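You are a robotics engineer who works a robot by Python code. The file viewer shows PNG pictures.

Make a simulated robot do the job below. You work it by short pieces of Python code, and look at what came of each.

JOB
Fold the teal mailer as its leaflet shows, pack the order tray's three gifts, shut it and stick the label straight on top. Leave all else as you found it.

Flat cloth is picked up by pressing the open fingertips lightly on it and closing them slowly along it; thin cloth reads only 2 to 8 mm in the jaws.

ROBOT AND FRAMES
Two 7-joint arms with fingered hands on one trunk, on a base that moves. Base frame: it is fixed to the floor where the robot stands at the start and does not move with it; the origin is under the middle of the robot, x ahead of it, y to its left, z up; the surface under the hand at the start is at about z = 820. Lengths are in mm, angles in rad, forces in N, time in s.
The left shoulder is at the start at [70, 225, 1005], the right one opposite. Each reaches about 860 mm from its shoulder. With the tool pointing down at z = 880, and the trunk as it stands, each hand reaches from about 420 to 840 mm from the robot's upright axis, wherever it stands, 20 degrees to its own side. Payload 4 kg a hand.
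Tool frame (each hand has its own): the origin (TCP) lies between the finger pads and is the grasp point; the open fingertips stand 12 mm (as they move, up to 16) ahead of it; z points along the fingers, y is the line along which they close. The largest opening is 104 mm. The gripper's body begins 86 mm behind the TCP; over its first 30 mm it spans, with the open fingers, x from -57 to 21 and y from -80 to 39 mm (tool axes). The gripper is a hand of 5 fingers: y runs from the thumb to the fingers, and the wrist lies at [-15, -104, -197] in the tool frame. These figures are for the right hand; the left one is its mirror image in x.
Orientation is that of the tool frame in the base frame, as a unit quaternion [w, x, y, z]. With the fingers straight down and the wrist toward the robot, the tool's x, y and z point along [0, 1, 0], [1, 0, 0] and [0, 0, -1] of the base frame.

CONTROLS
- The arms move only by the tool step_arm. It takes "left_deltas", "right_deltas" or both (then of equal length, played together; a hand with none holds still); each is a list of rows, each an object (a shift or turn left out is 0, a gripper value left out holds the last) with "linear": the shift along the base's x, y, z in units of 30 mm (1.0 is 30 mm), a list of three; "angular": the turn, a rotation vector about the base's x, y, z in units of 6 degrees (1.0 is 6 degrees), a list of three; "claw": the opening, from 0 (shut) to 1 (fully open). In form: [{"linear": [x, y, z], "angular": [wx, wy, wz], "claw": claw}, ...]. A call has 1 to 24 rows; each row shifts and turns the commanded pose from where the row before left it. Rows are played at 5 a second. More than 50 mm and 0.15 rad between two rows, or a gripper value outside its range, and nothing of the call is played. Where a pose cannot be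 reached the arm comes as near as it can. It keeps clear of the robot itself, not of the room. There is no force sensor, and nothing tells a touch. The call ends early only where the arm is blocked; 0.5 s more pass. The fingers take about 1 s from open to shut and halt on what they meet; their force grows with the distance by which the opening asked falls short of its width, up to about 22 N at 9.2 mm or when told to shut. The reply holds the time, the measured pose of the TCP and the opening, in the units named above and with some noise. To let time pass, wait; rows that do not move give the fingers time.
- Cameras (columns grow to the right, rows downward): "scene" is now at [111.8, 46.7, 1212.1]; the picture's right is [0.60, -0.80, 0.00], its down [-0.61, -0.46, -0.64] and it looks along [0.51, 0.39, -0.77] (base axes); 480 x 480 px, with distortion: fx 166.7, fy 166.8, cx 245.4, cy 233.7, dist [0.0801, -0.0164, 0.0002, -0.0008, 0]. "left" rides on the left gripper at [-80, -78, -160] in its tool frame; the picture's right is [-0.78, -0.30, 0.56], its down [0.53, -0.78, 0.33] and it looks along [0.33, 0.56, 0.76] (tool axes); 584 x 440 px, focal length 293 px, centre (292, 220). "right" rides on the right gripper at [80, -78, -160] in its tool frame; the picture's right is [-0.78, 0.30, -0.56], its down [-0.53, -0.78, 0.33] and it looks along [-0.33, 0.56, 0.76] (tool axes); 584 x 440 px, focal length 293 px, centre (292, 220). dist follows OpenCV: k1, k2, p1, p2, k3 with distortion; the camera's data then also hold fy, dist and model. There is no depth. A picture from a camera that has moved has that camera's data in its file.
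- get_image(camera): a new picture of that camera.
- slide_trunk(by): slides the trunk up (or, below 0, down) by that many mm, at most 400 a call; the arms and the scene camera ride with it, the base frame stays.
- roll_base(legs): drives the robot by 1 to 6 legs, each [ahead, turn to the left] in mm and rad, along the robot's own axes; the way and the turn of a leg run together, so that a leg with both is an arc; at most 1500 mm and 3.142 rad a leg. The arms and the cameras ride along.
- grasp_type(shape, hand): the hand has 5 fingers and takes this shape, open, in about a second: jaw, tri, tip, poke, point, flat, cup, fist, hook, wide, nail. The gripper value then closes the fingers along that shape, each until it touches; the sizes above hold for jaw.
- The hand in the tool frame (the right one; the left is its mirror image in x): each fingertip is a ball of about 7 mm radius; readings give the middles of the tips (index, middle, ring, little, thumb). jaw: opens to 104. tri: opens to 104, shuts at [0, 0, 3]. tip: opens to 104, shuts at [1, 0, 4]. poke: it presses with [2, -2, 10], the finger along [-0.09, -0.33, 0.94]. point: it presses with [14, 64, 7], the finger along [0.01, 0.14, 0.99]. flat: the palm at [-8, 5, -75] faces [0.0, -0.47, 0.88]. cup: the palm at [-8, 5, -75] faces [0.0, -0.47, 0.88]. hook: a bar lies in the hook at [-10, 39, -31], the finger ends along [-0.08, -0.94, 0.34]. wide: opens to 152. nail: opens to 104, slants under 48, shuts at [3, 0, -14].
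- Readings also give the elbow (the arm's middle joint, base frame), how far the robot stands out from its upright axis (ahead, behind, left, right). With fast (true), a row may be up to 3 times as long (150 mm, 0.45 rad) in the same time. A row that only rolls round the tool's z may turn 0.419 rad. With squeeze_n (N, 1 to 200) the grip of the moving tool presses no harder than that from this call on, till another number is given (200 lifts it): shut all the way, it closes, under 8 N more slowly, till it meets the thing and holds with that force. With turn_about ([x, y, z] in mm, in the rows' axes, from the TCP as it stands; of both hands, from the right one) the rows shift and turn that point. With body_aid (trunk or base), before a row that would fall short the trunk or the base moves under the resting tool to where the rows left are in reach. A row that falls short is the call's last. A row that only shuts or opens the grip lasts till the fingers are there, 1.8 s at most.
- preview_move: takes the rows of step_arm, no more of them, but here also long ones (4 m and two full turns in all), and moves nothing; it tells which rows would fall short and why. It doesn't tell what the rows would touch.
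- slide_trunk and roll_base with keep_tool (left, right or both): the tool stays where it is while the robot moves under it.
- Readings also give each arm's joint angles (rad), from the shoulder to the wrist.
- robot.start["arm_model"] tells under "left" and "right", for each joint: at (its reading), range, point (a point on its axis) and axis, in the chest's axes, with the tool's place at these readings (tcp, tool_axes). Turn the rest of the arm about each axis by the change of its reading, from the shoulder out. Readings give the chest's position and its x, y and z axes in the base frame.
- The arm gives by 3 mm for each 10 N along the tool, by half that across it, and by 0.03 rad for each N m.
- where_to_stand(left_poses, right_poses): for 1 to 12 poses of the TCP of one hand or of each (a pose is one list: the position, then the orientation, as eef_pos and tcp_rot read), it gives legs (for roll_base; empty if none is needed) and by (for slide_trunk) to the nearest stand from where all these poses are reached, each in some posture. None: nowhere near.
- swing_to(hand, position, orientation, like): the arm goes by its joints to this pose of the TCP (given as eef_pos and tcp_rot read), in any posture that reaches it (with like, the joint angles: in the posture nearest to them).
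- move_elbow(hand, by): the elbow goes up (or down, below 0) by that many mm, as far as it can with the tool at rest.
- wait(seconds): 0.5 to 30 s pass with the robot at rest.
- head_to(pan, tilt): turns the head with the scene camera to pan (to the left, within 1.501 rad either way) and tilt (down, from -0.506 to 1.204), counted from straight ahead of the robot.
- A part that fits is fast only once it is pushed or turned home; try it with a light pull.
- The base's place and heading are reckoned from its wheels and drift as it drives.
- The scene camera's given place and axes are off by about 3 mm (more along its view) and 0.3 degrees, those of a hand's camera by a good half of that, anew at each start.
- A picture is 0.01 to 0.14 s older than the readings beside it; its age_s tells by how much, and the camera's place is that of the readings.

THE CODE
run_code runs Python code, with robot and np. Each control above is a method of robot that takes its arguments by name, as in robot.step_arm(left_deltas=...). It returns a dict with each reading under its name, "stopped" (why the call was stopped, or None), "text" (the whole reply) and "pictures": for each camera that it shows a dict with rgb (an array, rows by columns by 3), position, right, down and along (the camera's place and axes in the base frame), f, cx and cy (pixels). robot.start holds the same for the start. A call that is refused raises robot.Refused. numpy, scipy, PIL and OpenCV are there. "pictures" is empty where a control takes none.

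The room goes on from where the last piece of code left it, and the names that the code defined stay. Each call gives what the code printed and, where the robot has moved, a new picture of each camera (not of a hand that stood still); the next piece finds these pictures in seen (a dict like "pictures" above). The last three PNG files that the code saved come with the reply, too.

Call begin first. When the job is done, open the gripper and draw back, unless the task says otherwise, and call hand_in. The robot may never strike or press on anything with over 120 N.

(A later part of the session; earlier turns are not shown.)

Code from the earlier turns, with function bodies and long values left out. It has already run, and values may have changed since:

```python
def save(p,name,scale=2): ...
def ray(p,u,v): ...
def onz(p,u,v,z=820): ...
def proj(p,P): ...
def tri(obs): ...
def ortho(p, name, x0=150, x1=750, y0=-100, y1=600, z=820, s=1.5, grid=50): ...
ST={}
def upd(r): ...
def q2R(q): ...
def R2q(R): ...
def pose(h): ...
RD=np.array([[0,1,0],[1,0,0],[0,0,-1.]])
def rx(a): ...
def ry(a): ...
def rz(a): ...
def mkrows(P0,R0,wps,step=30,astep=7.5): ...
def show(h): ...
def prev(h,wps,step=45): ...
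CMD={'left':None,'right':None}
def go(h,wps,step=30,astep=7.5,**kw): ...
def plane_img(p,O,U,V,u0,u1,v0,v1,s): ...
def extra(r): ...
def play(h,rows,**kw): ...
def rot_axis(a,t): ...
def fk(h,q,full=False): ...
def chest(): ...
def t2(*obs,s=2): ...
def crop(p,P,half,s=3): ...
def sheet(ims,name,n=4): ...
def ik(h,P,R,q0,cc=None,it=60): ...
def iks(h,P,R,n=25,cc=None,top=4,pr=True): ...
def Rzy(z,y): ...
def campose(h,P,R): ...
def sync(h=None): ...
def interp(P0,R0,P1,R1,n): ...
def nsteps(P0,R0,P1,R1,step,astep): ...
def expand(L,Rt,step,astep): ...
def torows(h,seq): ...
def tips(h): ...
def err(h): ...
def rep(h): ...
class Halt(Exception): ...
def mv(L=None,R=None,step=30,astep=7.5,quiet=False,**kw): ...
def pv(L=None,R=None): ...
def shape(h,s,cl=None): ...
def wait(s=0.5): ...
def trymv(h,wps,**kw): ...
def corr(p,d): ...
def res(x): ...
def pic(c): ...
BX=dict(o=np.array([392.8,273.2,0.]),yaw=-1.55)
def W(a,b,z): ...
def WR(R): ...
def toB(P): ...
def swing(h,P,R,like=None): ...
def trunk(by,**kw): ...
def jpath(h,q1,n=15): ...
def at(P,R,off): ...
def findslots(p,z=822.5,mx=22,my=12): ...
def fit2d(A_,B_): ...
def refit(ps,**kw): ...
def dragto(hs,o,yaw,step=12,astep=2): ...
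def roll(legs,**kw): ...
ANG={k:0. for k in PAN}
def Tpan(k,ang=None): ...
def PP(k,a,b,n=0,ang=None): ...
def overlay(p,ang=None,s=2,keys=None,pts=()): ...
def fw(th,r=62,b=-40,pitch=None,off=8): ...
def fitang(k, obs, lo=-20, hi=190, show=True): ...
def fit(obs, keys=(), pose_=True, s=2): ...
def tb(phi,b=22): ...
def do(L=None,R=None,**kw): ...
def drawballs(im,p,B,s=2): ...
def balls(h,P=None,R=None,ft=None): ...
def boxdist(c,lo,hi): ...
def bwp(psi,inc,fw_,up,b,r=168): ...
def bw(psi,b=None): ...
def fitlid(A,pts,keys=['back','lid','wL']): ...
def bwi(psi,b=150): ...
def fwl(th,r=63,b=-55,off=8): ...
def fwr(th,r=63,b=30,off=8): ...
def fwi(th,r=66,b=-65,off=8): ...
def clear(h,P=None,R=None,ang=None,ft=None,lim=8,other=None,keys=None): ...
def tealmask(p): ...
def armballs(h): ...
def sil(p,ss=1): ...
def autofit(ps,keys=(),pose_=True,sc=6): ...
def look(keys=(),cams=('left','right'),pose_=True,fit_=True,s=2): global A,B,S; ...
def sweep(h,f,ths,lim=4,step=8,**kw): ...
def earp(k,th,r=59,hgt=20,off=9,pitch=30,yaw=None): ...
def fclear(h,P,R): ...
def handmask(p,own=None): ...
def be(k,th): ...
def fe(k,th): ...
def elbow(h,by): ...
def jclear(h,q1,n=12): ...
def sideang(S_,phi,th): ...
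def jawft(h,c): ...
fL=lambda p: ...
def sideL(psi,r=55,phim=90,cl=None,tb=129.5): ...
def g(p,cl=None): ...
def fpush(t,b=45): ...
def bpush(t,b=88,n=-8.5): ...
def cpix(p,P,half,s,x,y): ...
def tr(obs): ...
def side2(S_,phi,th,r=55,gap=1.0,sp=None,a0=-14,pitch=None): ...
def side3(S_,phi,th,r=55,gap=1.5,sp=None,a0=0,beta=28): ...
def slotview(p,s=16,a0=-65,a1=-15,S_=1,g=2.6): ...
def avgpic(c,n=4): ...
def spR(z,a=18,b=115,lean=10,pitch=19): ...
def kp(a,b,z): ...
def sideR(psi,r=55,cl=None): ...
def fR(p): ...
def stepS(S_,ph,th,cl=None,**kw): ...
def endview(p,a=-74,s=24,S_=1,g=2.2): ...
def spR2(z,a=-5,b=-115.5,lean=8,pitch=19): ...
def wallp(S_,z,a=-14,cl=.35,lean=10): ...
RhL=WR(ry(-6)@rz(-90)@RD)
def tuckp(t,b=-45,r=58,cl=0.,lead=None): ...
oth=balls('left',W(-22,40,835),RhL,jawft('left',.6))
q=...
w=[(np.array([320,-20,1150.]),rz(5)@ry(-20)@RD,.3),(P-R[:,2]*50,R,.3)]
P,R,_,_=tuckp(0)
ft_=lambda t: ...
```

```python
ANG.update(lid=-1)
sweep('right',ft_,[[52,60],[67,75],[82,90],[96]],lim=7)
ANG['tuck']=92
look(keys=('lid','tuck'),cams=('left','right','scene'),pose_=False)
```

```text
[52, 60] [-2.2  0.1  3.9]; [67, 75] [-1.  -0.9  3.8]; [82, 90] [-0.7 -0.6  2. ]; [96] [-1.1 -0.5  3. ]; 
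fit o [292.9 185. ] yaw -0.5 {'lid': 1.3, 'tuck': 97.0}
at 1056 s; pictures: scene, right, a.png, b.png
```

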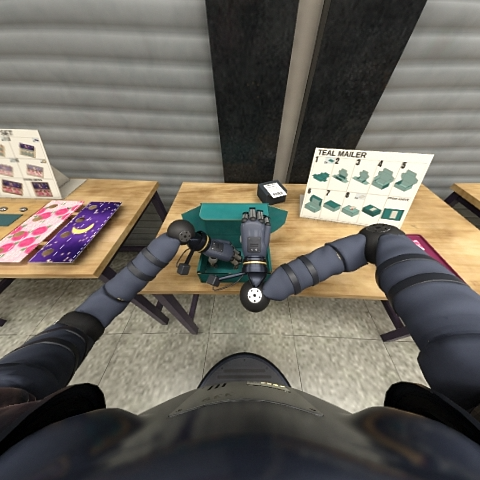

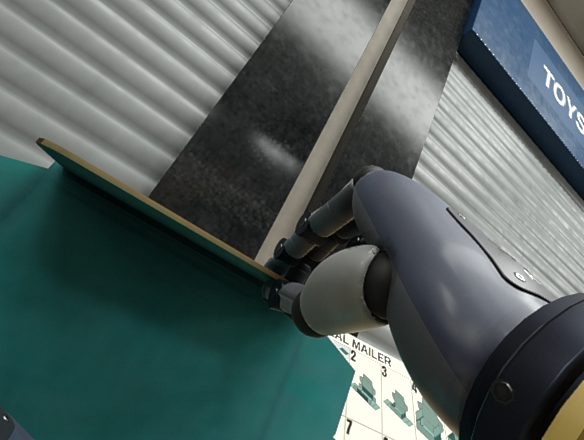

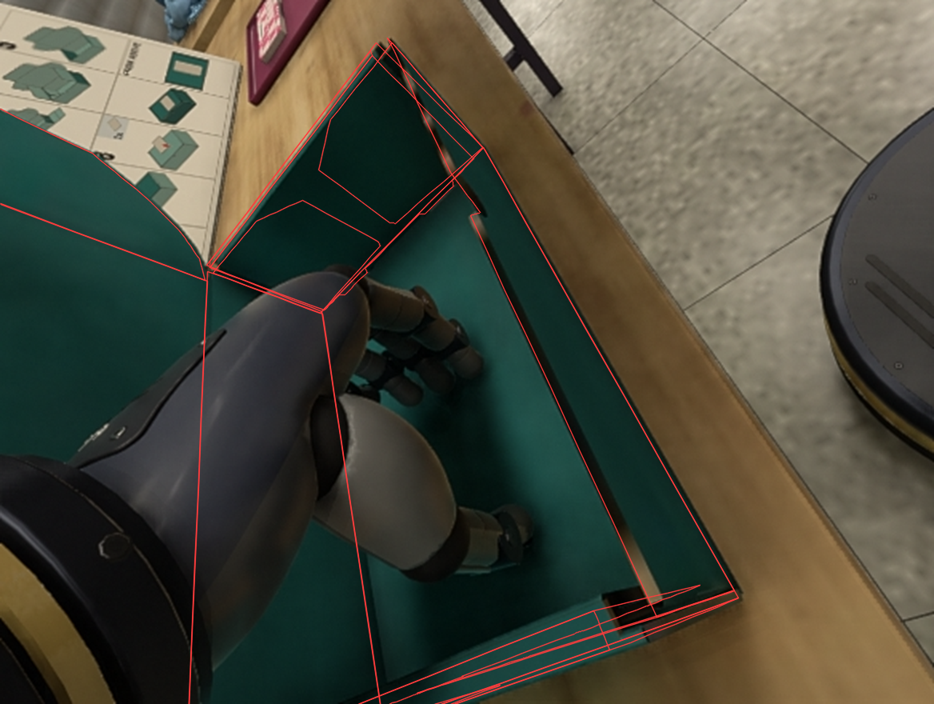

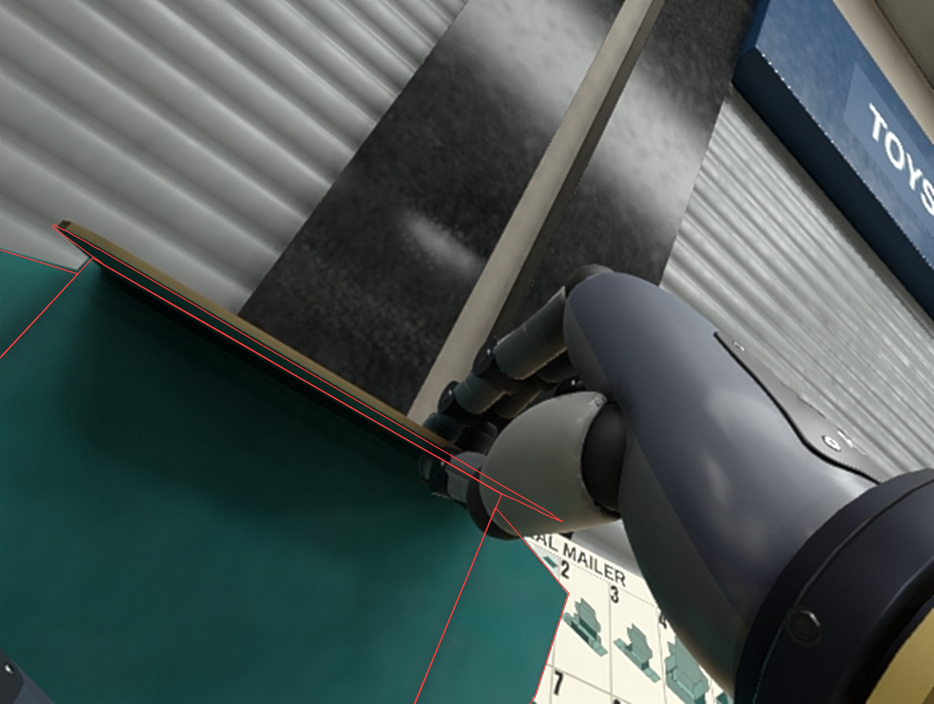

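```python
ANG.update(lid=-1)
mv(R=[ft_(88),ft_(80)],step=8)
P,R=CMD['right']
mv(R=[(P,R,.45)],squeeze_n=200)
do(R=[(P-R[:,2]*45+[0,0,8],R,.45),(P+[-70,-140,30],rz(25)@R,.45)],step=15)
ANG['tuck']=70
look(keys=('lid','tuck'),cams=('left','right','scene'),pose_=False)
```

```text
R [ 319.3  138.9 1062.5] err [-0.8 -0.9  0.9] [-0.2 -0.4  0.3] w 0.0 t 1057.4
R [ 319.5  140.7 1061.8] err [-0.6  0.9  0.2] [-0.1 -0.1  0.2] w 46.6 t 1058.9
PV ['right hand would fall short: row 4, 5, 6 (row 4: joint 4 at its end (1 is at the shoulder); short by 34.0 mm and 0.105 rad; the last pose is in reach with the trunk moved by 100.0 mm; with body_aid the robot looks for a place from which the rows are in reach)']
Traceback (most recent call last):
  File "code167", line 5, in <module>
    do(R=[(P-R[:,2]*45+[0,0,8],R,.45),(P+[-70,-140,30],rz(25)@R,.45)],step=15)
    ~~^^^^^^^^^^^^^^^^^^^^^^^^^^^^^^^^^^^^^^^^^^^^^^^^^^^^^^^^^^^^^^^^^^^^^^^^
  File "code46", line 3, in do
    if not pv(L=L,R=R): raise Halt()
                        ^^^^^^^^^^^^
Halt
at 1059 s; pictures: scene, right
```

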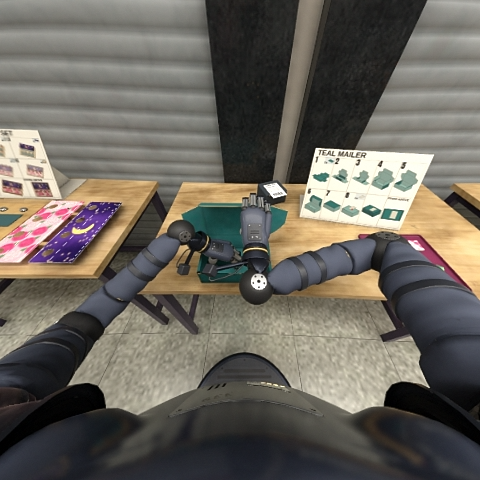

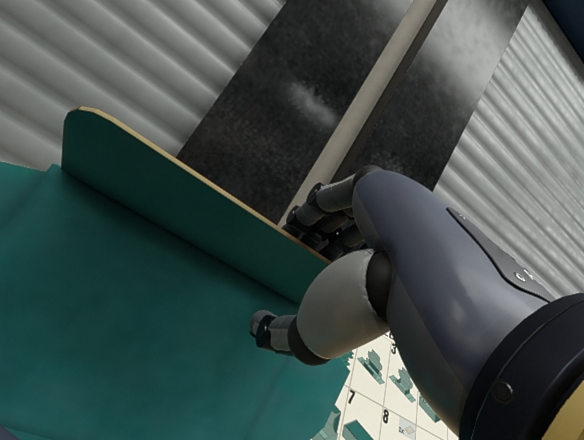

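```python
Rw=rz(80)@ry(-55)@RD
do(R=[(P-R[:,2]*35+[0,0,14],R,.6),(P+[-25,-70,35],rz(30)@R,.6),(np.array([320,-60,1060.]),Rw,.6)],step=15)
ANG['tuck']=60
look(keys=('lid','tuck'),cams=('left','right','scene'),pose_=False)
```

```text
PV ['right hand would fall short: row 4 (row 4: joint 4 at its end (1 is at the shoulder); short by 10.0 mm and 0.07 rad; another posture of the arm reaches the last pose; with body_aid the robot looks for a place from which the rows are in reach)']
Traceback (most recent call last):
  File "code168", line 2, in <module>
    do(R=[(P-R[:,2]*35+[0,0,14],R,.6),(P+[-25,-70,35],rz(30)@R,.6),(np.array([320,-60,1060.]),Rw,.6)],step=15)
    ~~^^^^^^^^^^^^^^^^^^^^^^^^^^^^^^^^^^^^^^^^^^^^^^^^^^^^^^^^^^^^^^^^^^^^^^^^^^^^^^^^^^^^^^^^^^^^^^^^^^^^^^^^
  File "code46", line 3, in do
    if not pv(L=L,R=R): raise Halt()
                        ^^^^^^^^^^^^
Halt
at 1059 s; pictures: scene
```

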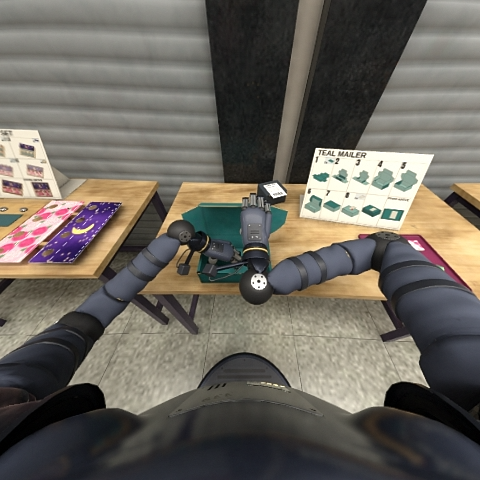

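```python
ANG.update(lid=-1)
P1,R1,_,_=tuckp(55)
do(R=[(P1,R1,.6),(P1-R1[:,2]*45,R1,.6),(np.array([400,-20,1130.]),rz(50)@ry(-45)@RD,.6),(np.array([400,-70,1060.]),Rw,.6)],step=20)
ANG['tuck']=60
look(keys=('lid','tuck'),cams=('left','right','scene'),pose_=False)
```

```text
PV ['every row is in reach']
R [ 401.   -70.1 1059.8] err [ 1.  -0.1 -0.2] [ 0.4 -0.2 -0.3] w 63.6 t 1063.8
fit o [292.9 185. ] yaw -0.5 {'lid': -0.1, 'tuck': 64.7}
at 1064 s; pictures: scene, right, a.png, b.png
```

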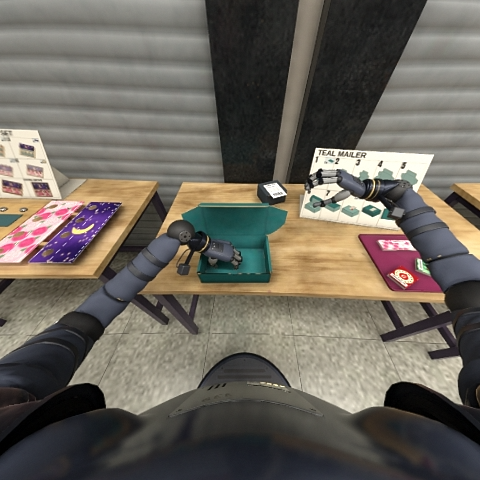

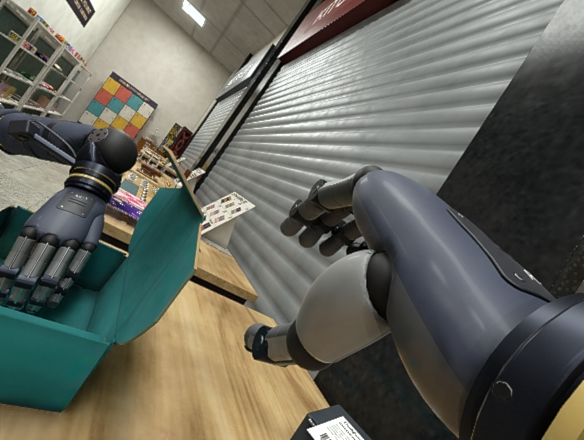

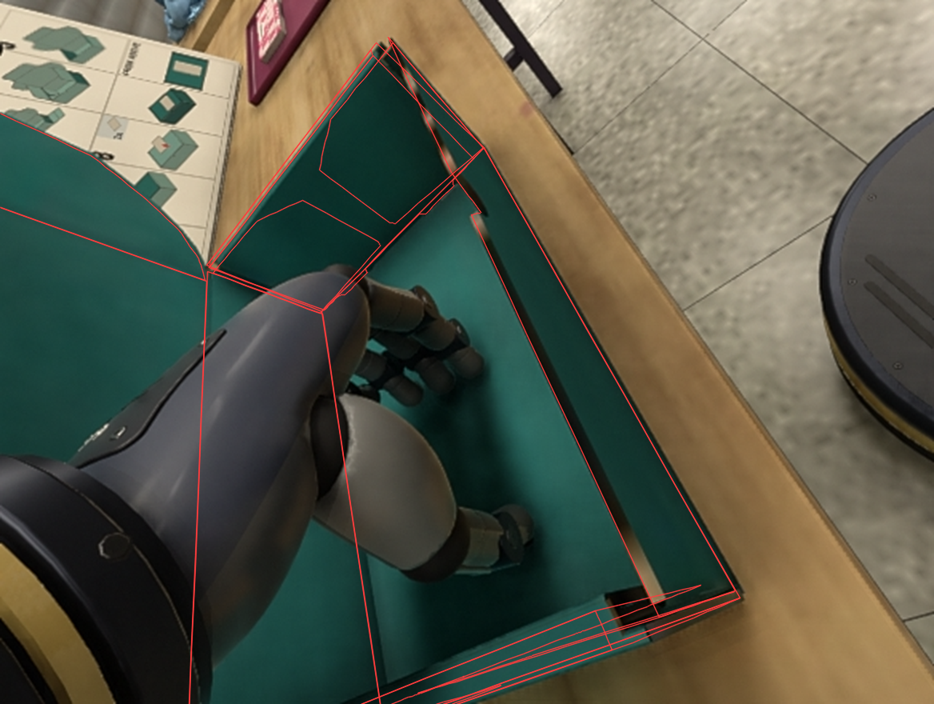

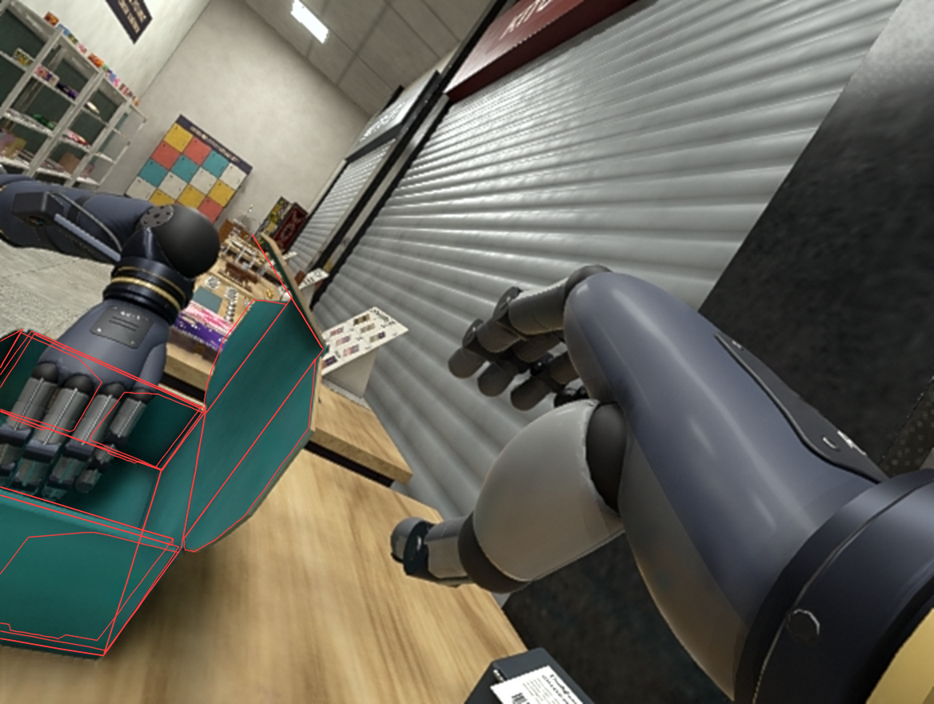

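```python
ANG.update(lid=-.5,tuck=63)
def wingp(S_,w,r=54,c=257,cl=0.,hand=None,lid=None,back=None):
    s=1 if S_=='L' else -1
    a=dict(ANG);a['w'+S_]=w
    if lid is not None: a['lid']=lid
    hh=np.interp(w,[0,40,95],[8,38,72]) if hand is None else hand
    a2=dict(a);a2['w'+S_]=hh;Rp,_=Tpan('w'+S_,a2)
    R=Rzy(-s*Rp[:,1],-Rp[:,2])
    return at(PP('w'+S_,c,s*(108.5+r),0,a),R,[0,0,3.5]),R,cl,a
q=np.array(ST['right_joint angles'])
for w_ in (0,20,40,60,80,97):
    P,R,cl,a=wingp('R',w_);q,e,el=ik('right',P,R,q);print(w_,P.round(),R[:,2].round(2),q.round(1),round(e,3),el.round(),[x for x in clear('right',P,R,a,jawft('right',.03),lim=12,other=balls('left')) if x[2]!='wR'][:3])
P,R,_,_=wingp('R',0)
pv(R=[(P-R[:,2]*60,R,.3),(P,R,.3)]+[wingp('R',w_)[:3] for w_ in (30,60,97)])
```

```text
0 [ 375.   18. 1000.] [ 0.15  0.99 -0.01] [ 0.5  1.  -0.8  1.9  2.9 -0.1 -0.2] 0.0 [  -8. -344. 1017.] []
20 [ 356.   22. 1001.] [ 0.4   0.92 -0.01] [ 0.3  0.9 -0.6  2.1  2.8  0.3 -0.3] 0.0 [ -44. -331.  981.] []
40 [ 339.   32. 1002.] [ 0.62  0.78 -0.02] [ 0.1  0.7 -0.6  2.3  2.6  0.7 -0.4] 0.0 [ -63. -289.  932.] []
60 [ 326.   47. 1002.] [ 0.78  0.63 -0.03] [ 0.1  0.5 -0.7  2.3  2.4  1.  -0.5] 0.0 [ -71. -228.  889.] []
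80 [ 320.   65. 1003.] [ 0.89  0.45 -0.03] [ 0.1  0.3 -0.8  2.2  2.1  1.2 -0.6] 0.0 [ -73. -153.  861.] []
97 [ 319.   82. 1003.] [ 0.95  0.3  -0.04] [ 0.1  0.1 -0.8  2.1  1.9  1.3 -0.6] 0.0 [-68. -97. 853.] []
PV ['every row is in reach']
at 1064 s; pictures: scene
```

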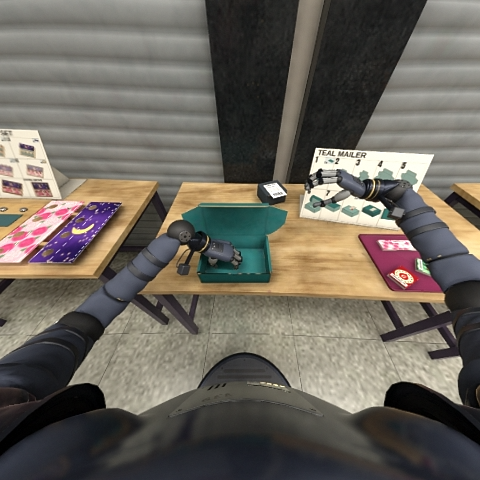

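```python
P,R,_,_=wingp('R',0)
do(R=[(P-R[:,2]*60,R,.3)]);
look(keys=('lid','wR'),cams=('left','right','scene'),pose_=False)
lid0=ANG['lid'];ANG['wR']=0
P,R,_,_=wingp('R',0)
mv(R=[(P,R,.3)],step=15)
mv(R=[(P,R,0)],squeeze_n=14);wait(.5)
fw=lambda w_:wingp('R',w_)[:3]
sweep('right',fw,[[7,15],[22,30],[37,45],[52,60],[67,75],[82,90]],lim=7)
ANG['wR']=88
look(keys=('lid','wR'),cams=('left','right','scene'),pose_=False)
```

```text
PV ['every row is in reach']
R [366.1 -42.6 999.1] err [-0.2 -1.6 -1.6] [ 0.1 -0.3  0. ] w 31.9 t 1066.9
fit o [292.9 185. ] yaw -0.5 {'lid': -2.4, 'wR': 2.1}
R [378.5  16.4 996.9] err [-0.1 -1.9 -3.3] [-0.  -0.2 -0. ] w 31.9 t 1068.5
R [378.6  16.5 996.8] err [ 0.  -1.8 -3.4] [-0.  -0.2 -0. ] w 0.6 t 1070.2
[7, 15] [ 0.3 -1.5 -2.4]; [22, 30] [ 0.5 -2.4 -1.7]; [37, 45] [ 1.7 -3.2 -1.9]; [52, 60] [ 1.1 -3.  -1.9]; [67, 75] [ 1.9 -3.2 -1.7]; [82, 90] [ 0.1 -1.8 -2.6]; 
fit o [292.9 185. ] yaw -0.5 {'lid': -3.6, 'wR': 90.9}
at 1076 s; pictures: scene, right, a.png, b.png
```

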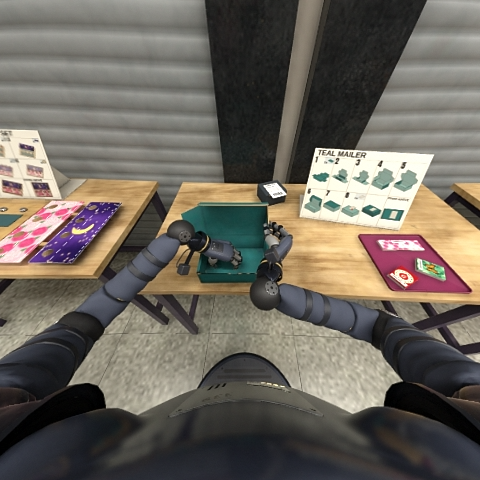

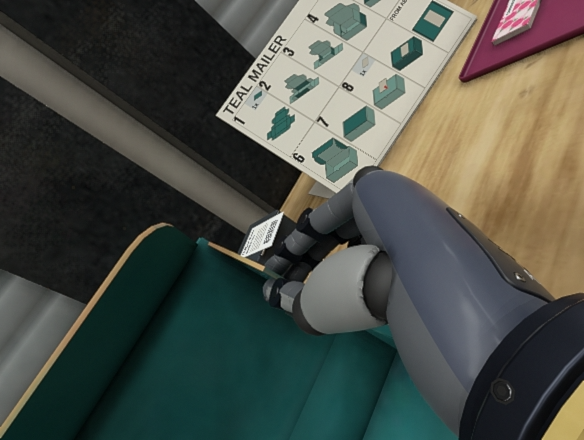

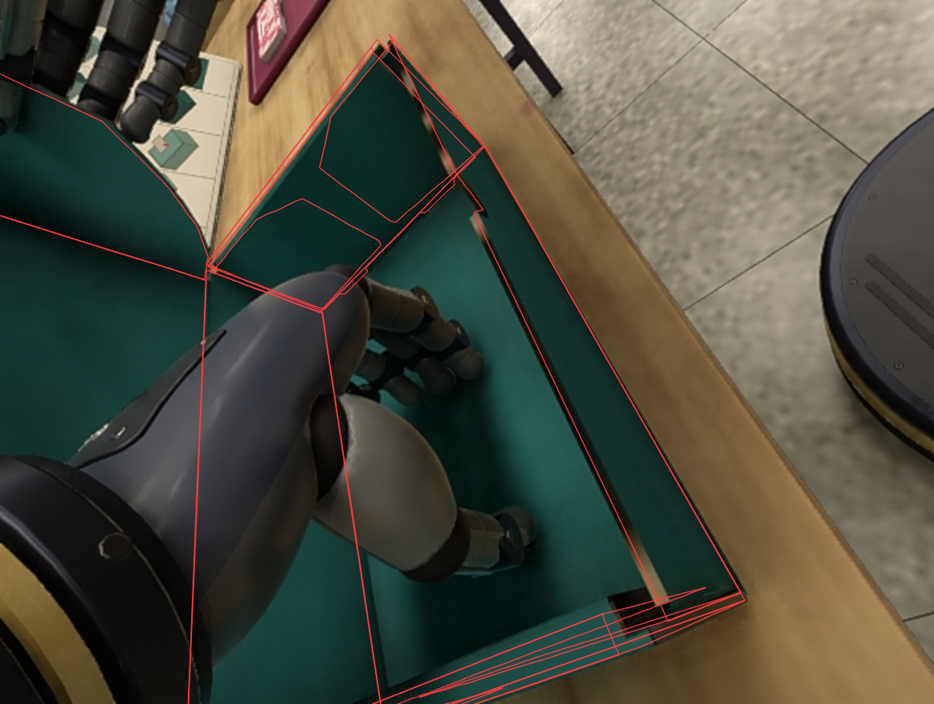

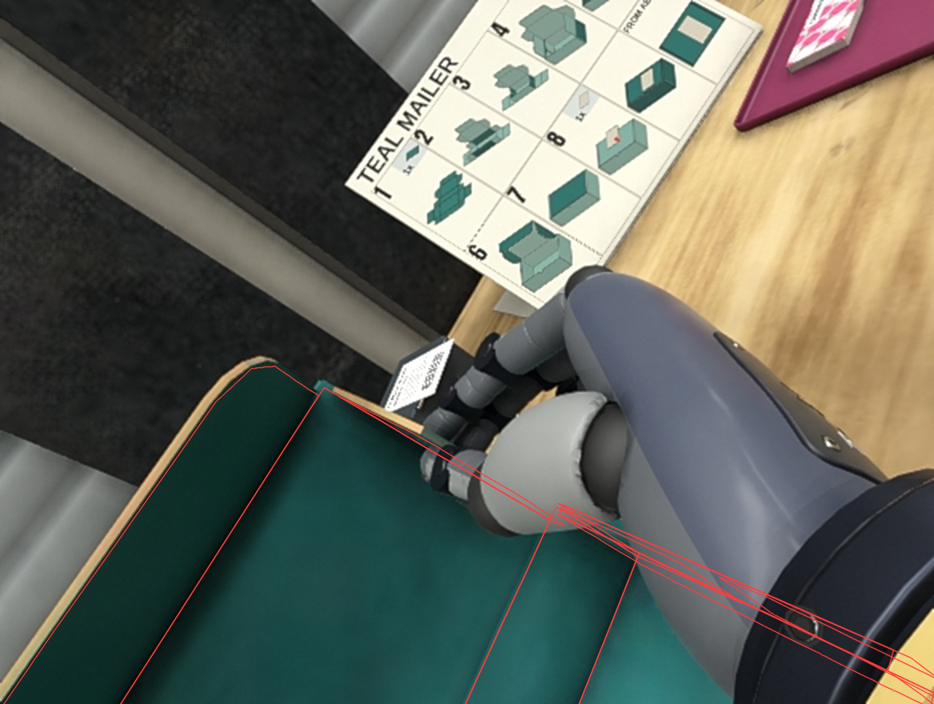

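```python
ANG['lid']=-2.4
sweep('right',fw,[[99],[90,80,72]],lim=7)
P,R=CMD['right']
mv(R=[(P,R,.4)],squeeze_n=200)
P1,R1,_,_=wingp('R',62)
do(R=[(P1,R1,.4),(P1-R1[:,2]*50,R1,.4)],step=15)
ANG['wR']=66
look(keys=('lid','wR','tuck'),cams=('left','right','scene'),pose_=False)
```

```text
[99] [ 0.5 -2.9 -2.8]; [90, 80, 72] [ 0.5 -0.9 -2.5]; 
R [ 326.7   57.4 1002.1] err [ 1.5 -0.3 -2. ] [ 0.   0.1 -0.1] w 40.1 t 1080.0
PV ['every row is in reach']
R [ 291.9   17.8 1005.7] err [ 2.3 -0.2 -0.9] [-0.  -0.1 -0.1] w 40.1 t 1081.4
fit o [292.9 185. ] yaw -0.5 {'lid': -3.4, 'wR': 73.9, 'tuck': 62.1}
at 1081 s; pictures: scene, right, a.png, b.png
```

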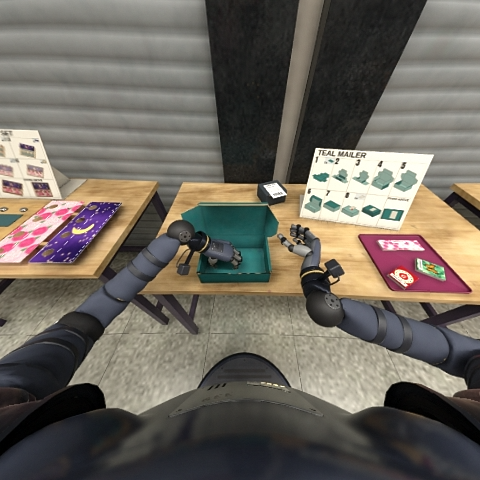

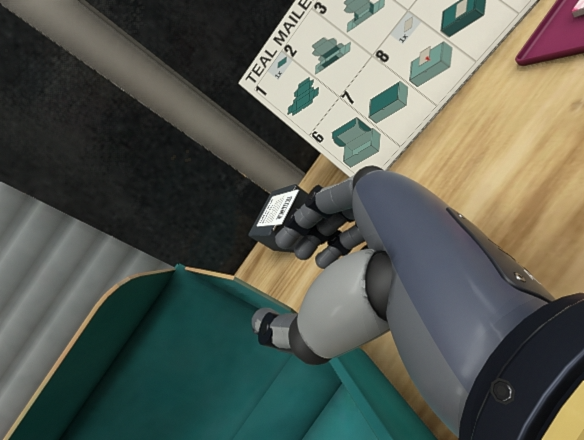

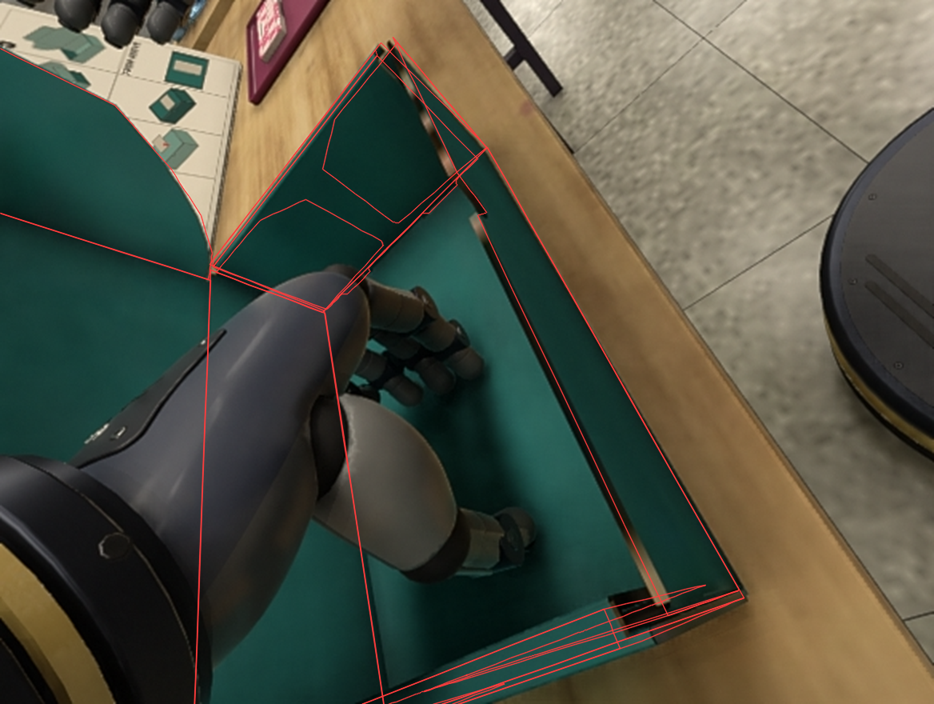

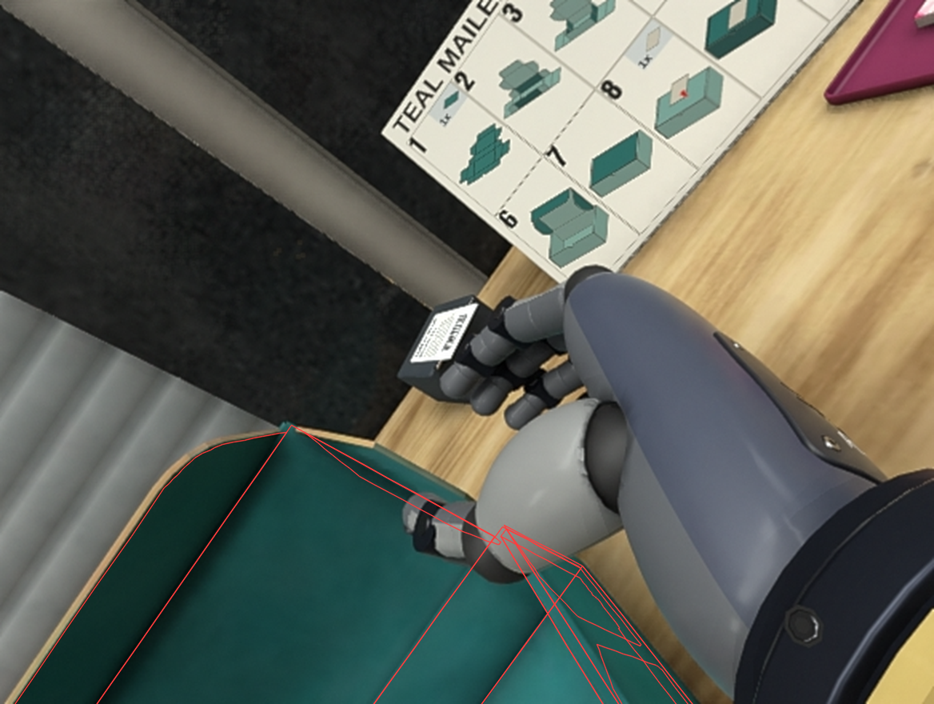

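```python
ANG['wR']=60;ANG['lid']=-3
def chk(h,w,ft=None,lim=8,ang=None,skip=()):
    seq=expand(w if h=='left' else None,w if h=='right' else None,12,4)[h];o=[]
    for s_ in seq:
        x=[y for y in clear(h,s_[0],s_[1],ang,ft=ft,lim=lim) if y[2] not in skip]
        if x: o.append((x[0],s_[0].round().tolist()))
    o.sort();print(h,'clear',o[:3])
PL,RL,_,_=wingp('L',19)
wl=[(W(-22,40,860),RhL,.6),(W(-35,40,935),RhL,.6),(W(-70,200,960),WR(rz(-80)@ry(-35)@RD),.3),(PL-RL[:,2]*60,RL,.3)]
chk('left',wl,skip=('base','table'))
do(L=wl)
RhR=WR(ry(-10)@rz(90)@RD)
wr=[(np.array([235,10,975.]),rz(75)@ry(-35)@RD,.6),(W(-30,-40,935),RhR,.6),(W(-24,-40,850),RhR,.6)]
chk('right',wr,ft=jawft('right',.6))
do(R=wr)
mv(R=[(W(-24,-40,836),RhR,.6)],step=10)
mv(R=[(W(-24,-40,827),RhR,.6)],step=6)
look(keys=('lid','wL','wR'),cams=('left','right','scene'))
```

```text
left clear [((-1, 'tmcp', 'siL'), [272.0, 225.0, 838.0]), ((-1, 'tmcp', 'siL'), [272.0, 225.0, 849.0]), ((3, 'tmcp', 'siL'), [271.0, 225.0, 860.0])]
PV ['every row is in reach']
L [ 341.8  404.1 1003.9] err [-0.3  1.2  0.4] [-0.3 -0.2  0. ] w 30.9 t 1087.6
right clear [((-1, 'tmcp', 'siR'), [269.0, 145.0, 850.0]), ((2, 'tmcp', 'siR'), [268.0, 145.0, 861.0]), ((6, 'tIP', 'siR'), [266.0, 145.0, 882.0])]
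PV ['every row is in reach']
R [271.8 145.1 846.8] err [ 3.2 -0.2 -3.2] [ 0.2  0.  -0. ] w 62.6 t 1093.9
R [271.  146.2 835.3] err [ 2.4  0.9 -0.7] [ 0.4 -0.1 -0. ] w 62.3 t 1094.7
R [271.6 146.5 834.8] err [3.  1.2 7.8] [ 1.1 -0.4 -0.1] w 62.5 t 1095.6
fit o [291.2 183.9] yaw 0.3 {'lid': -2.7, 'wL': 15.1, 'wR': 66.0}
at 1096 s; pictures: scene, right, left, a.png, b.png
```

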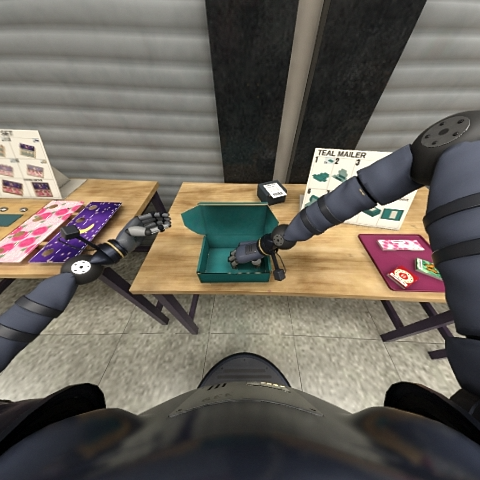

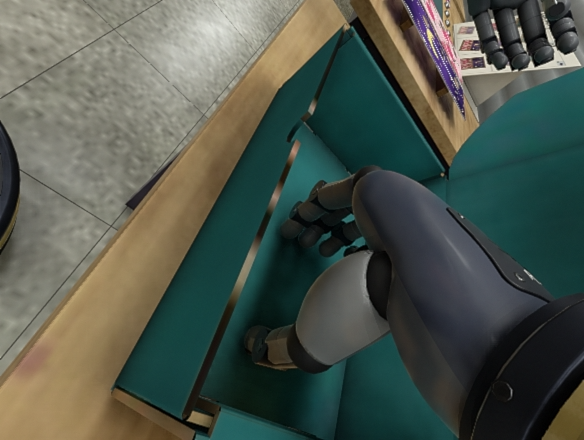

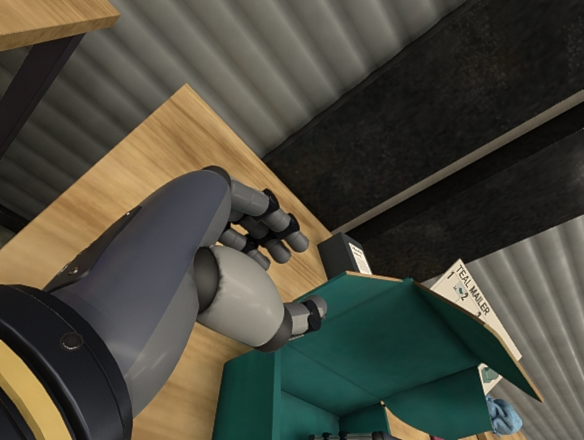

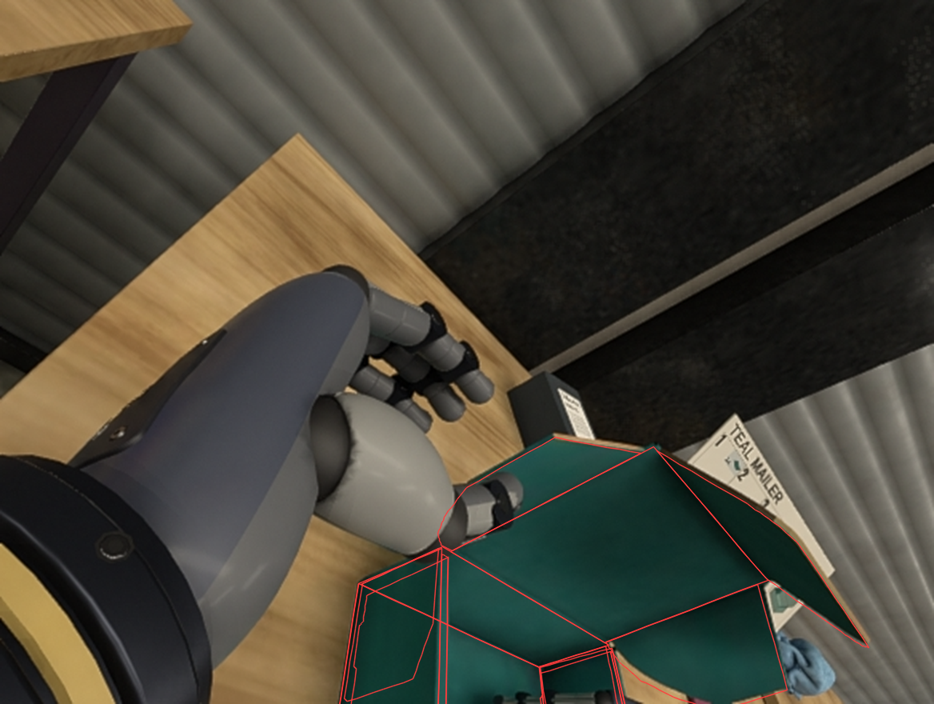

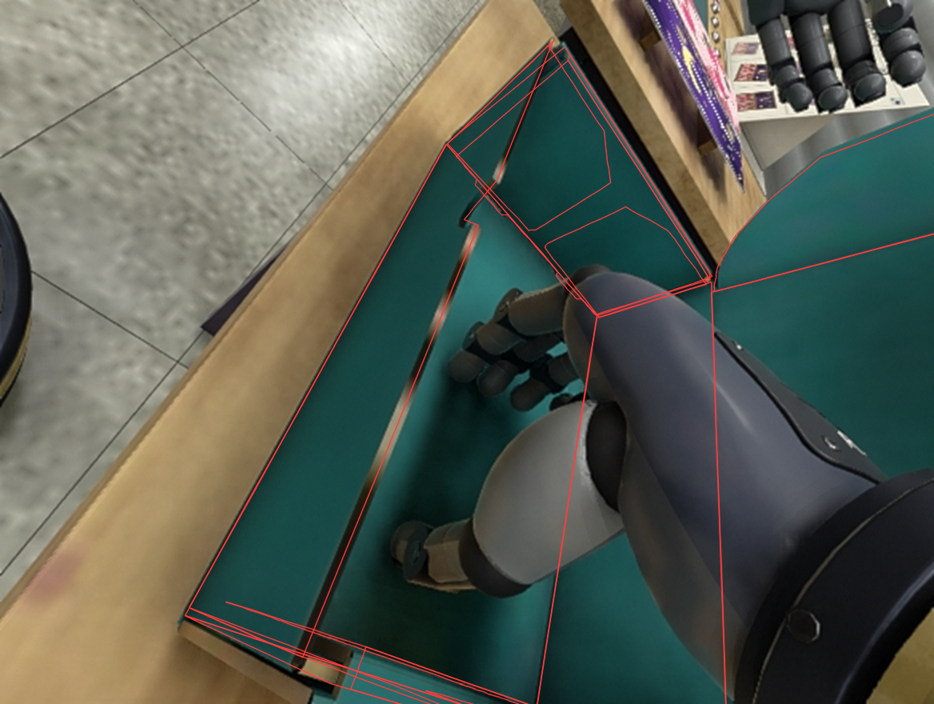

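```python
ANG['wR']=62;ANG['wL']=16
fwl=lambda w_:wingp('L',w_)[:3]
for w_ in (60,80,99):
    P,R,cl,a=wingp('L',w_);print(w_,[x for x in clear('left',P,R,a,jawft('left',.03),lim=12,other=balls('right')) if x[2]!='wL'][:3])
P,R,_=fwl(16)
if not pv(L=[(P,R,.3)]+[fwl(w_) for w_ in (40,70,99)]): raise Halt()
mv(L=[(P,R,.3)],step=15)
mv(L=[(P,R,0)],squeeze_n=14);wait(.5)
sweep('left',fwl,[[22,30],[37,45],[52,60],[67,75],[82,90],[97]],lim=7)
ANG['wL']=95;lid0=ANG['lid']
look(keys=('lid','wL'),cams=('left','right','scene'),pose_=False)
```

```text
60 []
80 []
99 []
PV ['every row is in reach']
L [ 362.3  346.1 1002.2] err [-0.1 -1.9  0.8] [-0.2 -0.3  0. ] w 30.9 t 1097.6
L [ 362.5  346.3 1002.3] err [ 0.1 -1.7  0.9] [-0.1 -0.3 -0.1] w 0.3 t 1099.5
[22, 30] [-0.7 -0.1 -0.1]; [37, 45] [ 0.   0.7 -0.2]; [52, 60] [-1.6  1.6 -0.8]; [67, 75] [-1.7  0.2 -0.2]; [82, 90] [-1.9  2.2 -1.1]; [97] [-1.7  4.3 -1.5]; 
fit o [291.2 183.9] yaw 0.3 {'lid': 1.9, 'wL': 98.9}
at 1105 s; pictures: scene, left, a.png, b.png
```

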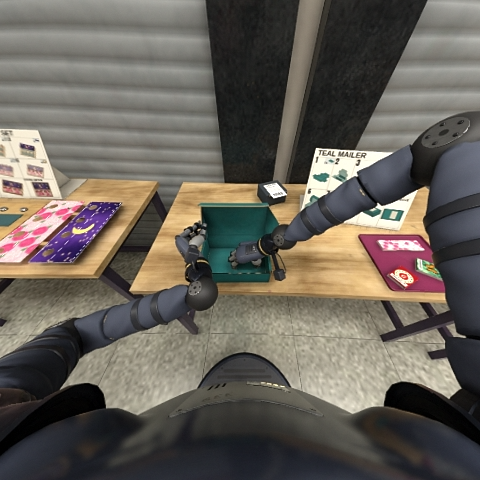

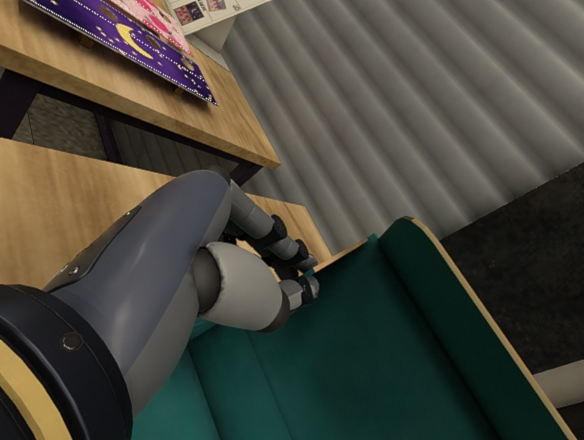

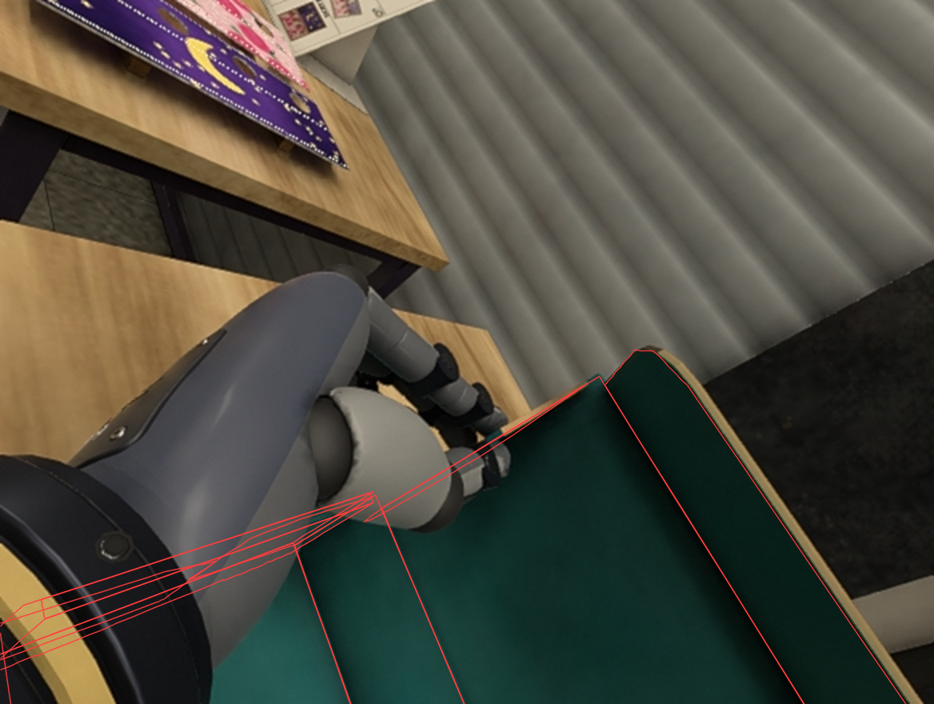

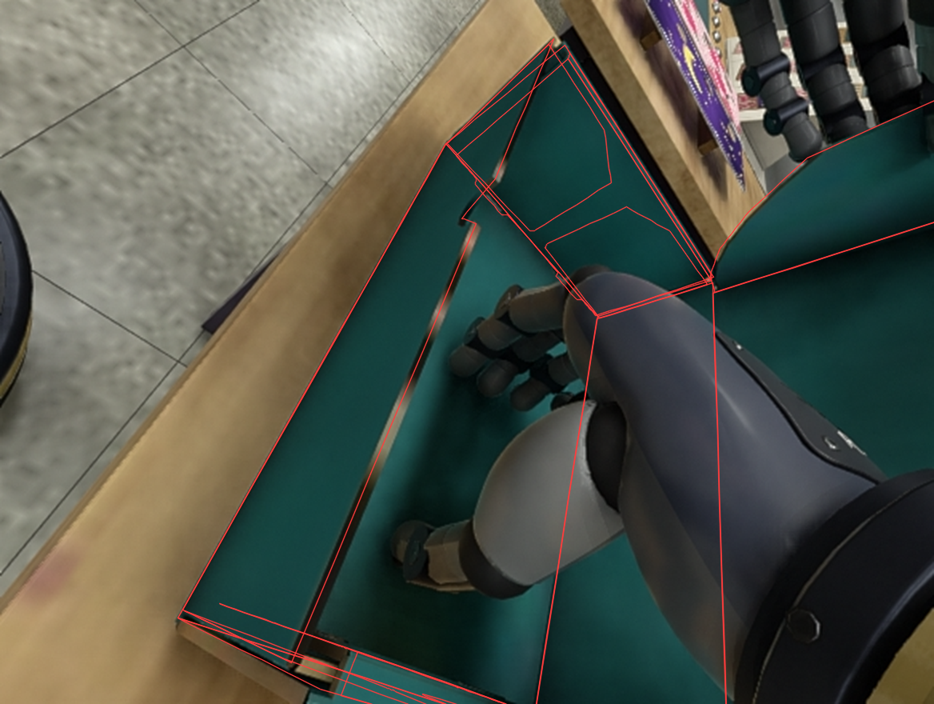

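```python
ANG['lid']=lid0
sweep('left',fwl,[[90,80,72]],lim=7)
P,R=CMD['left']
mv(L=[(P,R,.4)],squeeze_n=200)
P1,R1,_,_=wingp('L',60)
do(L=[(P1,R1,.4),(P1-R1[:,2]*60+[0,20,0],R1,.4)],step=15)
ANG['wL']=62
wr=[(W(-24,-36,860),RhR,.6),(W(-34,-36,935),RhR,.6),(np.array([220,-20,960.]),rz(70)@ry(-10)@RD,.6),(np.array([250,-300,980.]),rz(0)@RD,.8)]
chk('right',wr,ft=jawft('right',.6),skip=('base','table'))
do(R=wr)
look(keys=('lid','wL','wR','tuck'),cams=('left','scene'));print(ST['right_joint angles'],ST['right_elbow'])
```

```text
[90, 80, 72] [-1.7  1.2 -1.9]; 
L [ 323.7  311.5 1003.8] err [-0.8  0.4 -0.6] [-0.  -0.2 -0.1] w 42.3 t 1108.4
PV ['every row is in reach']
L [ 281.   380.3 1006. ] err [-2.   0.4 -1.6] [-0.1 -0.2  0. ] w 42.0 t 1110.1
right clear [((1, 'tmcp', 'siR'), [268.0, 146.0, 838.0]), ((2, 'tmcp', 'siR'), [268.0, 147.0, 849.0]), ((6, 'tmcp', 'siR'), [267.0, 148.0, 860.0])]
PV ['every row is in reach']
R [ 252.5 -299.8  977.6] err [ 2.5  0.2 -2.4] [0.2 0.  0.1] w 82.0 t 1117.7
fit o [296.5 186.1] yaw -0.3 {'lid': 0.3, 'wL': 62.6, 'wR': 68.5, 'tuck': 62.8}
[-0.183, 2.421, -0.536, 2.101, -0.757, 0.007, 3.028] [-50.3, -301.0, 1413.5]
at 1118 s; pictures: scene, right, left, a.png, b.png
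```

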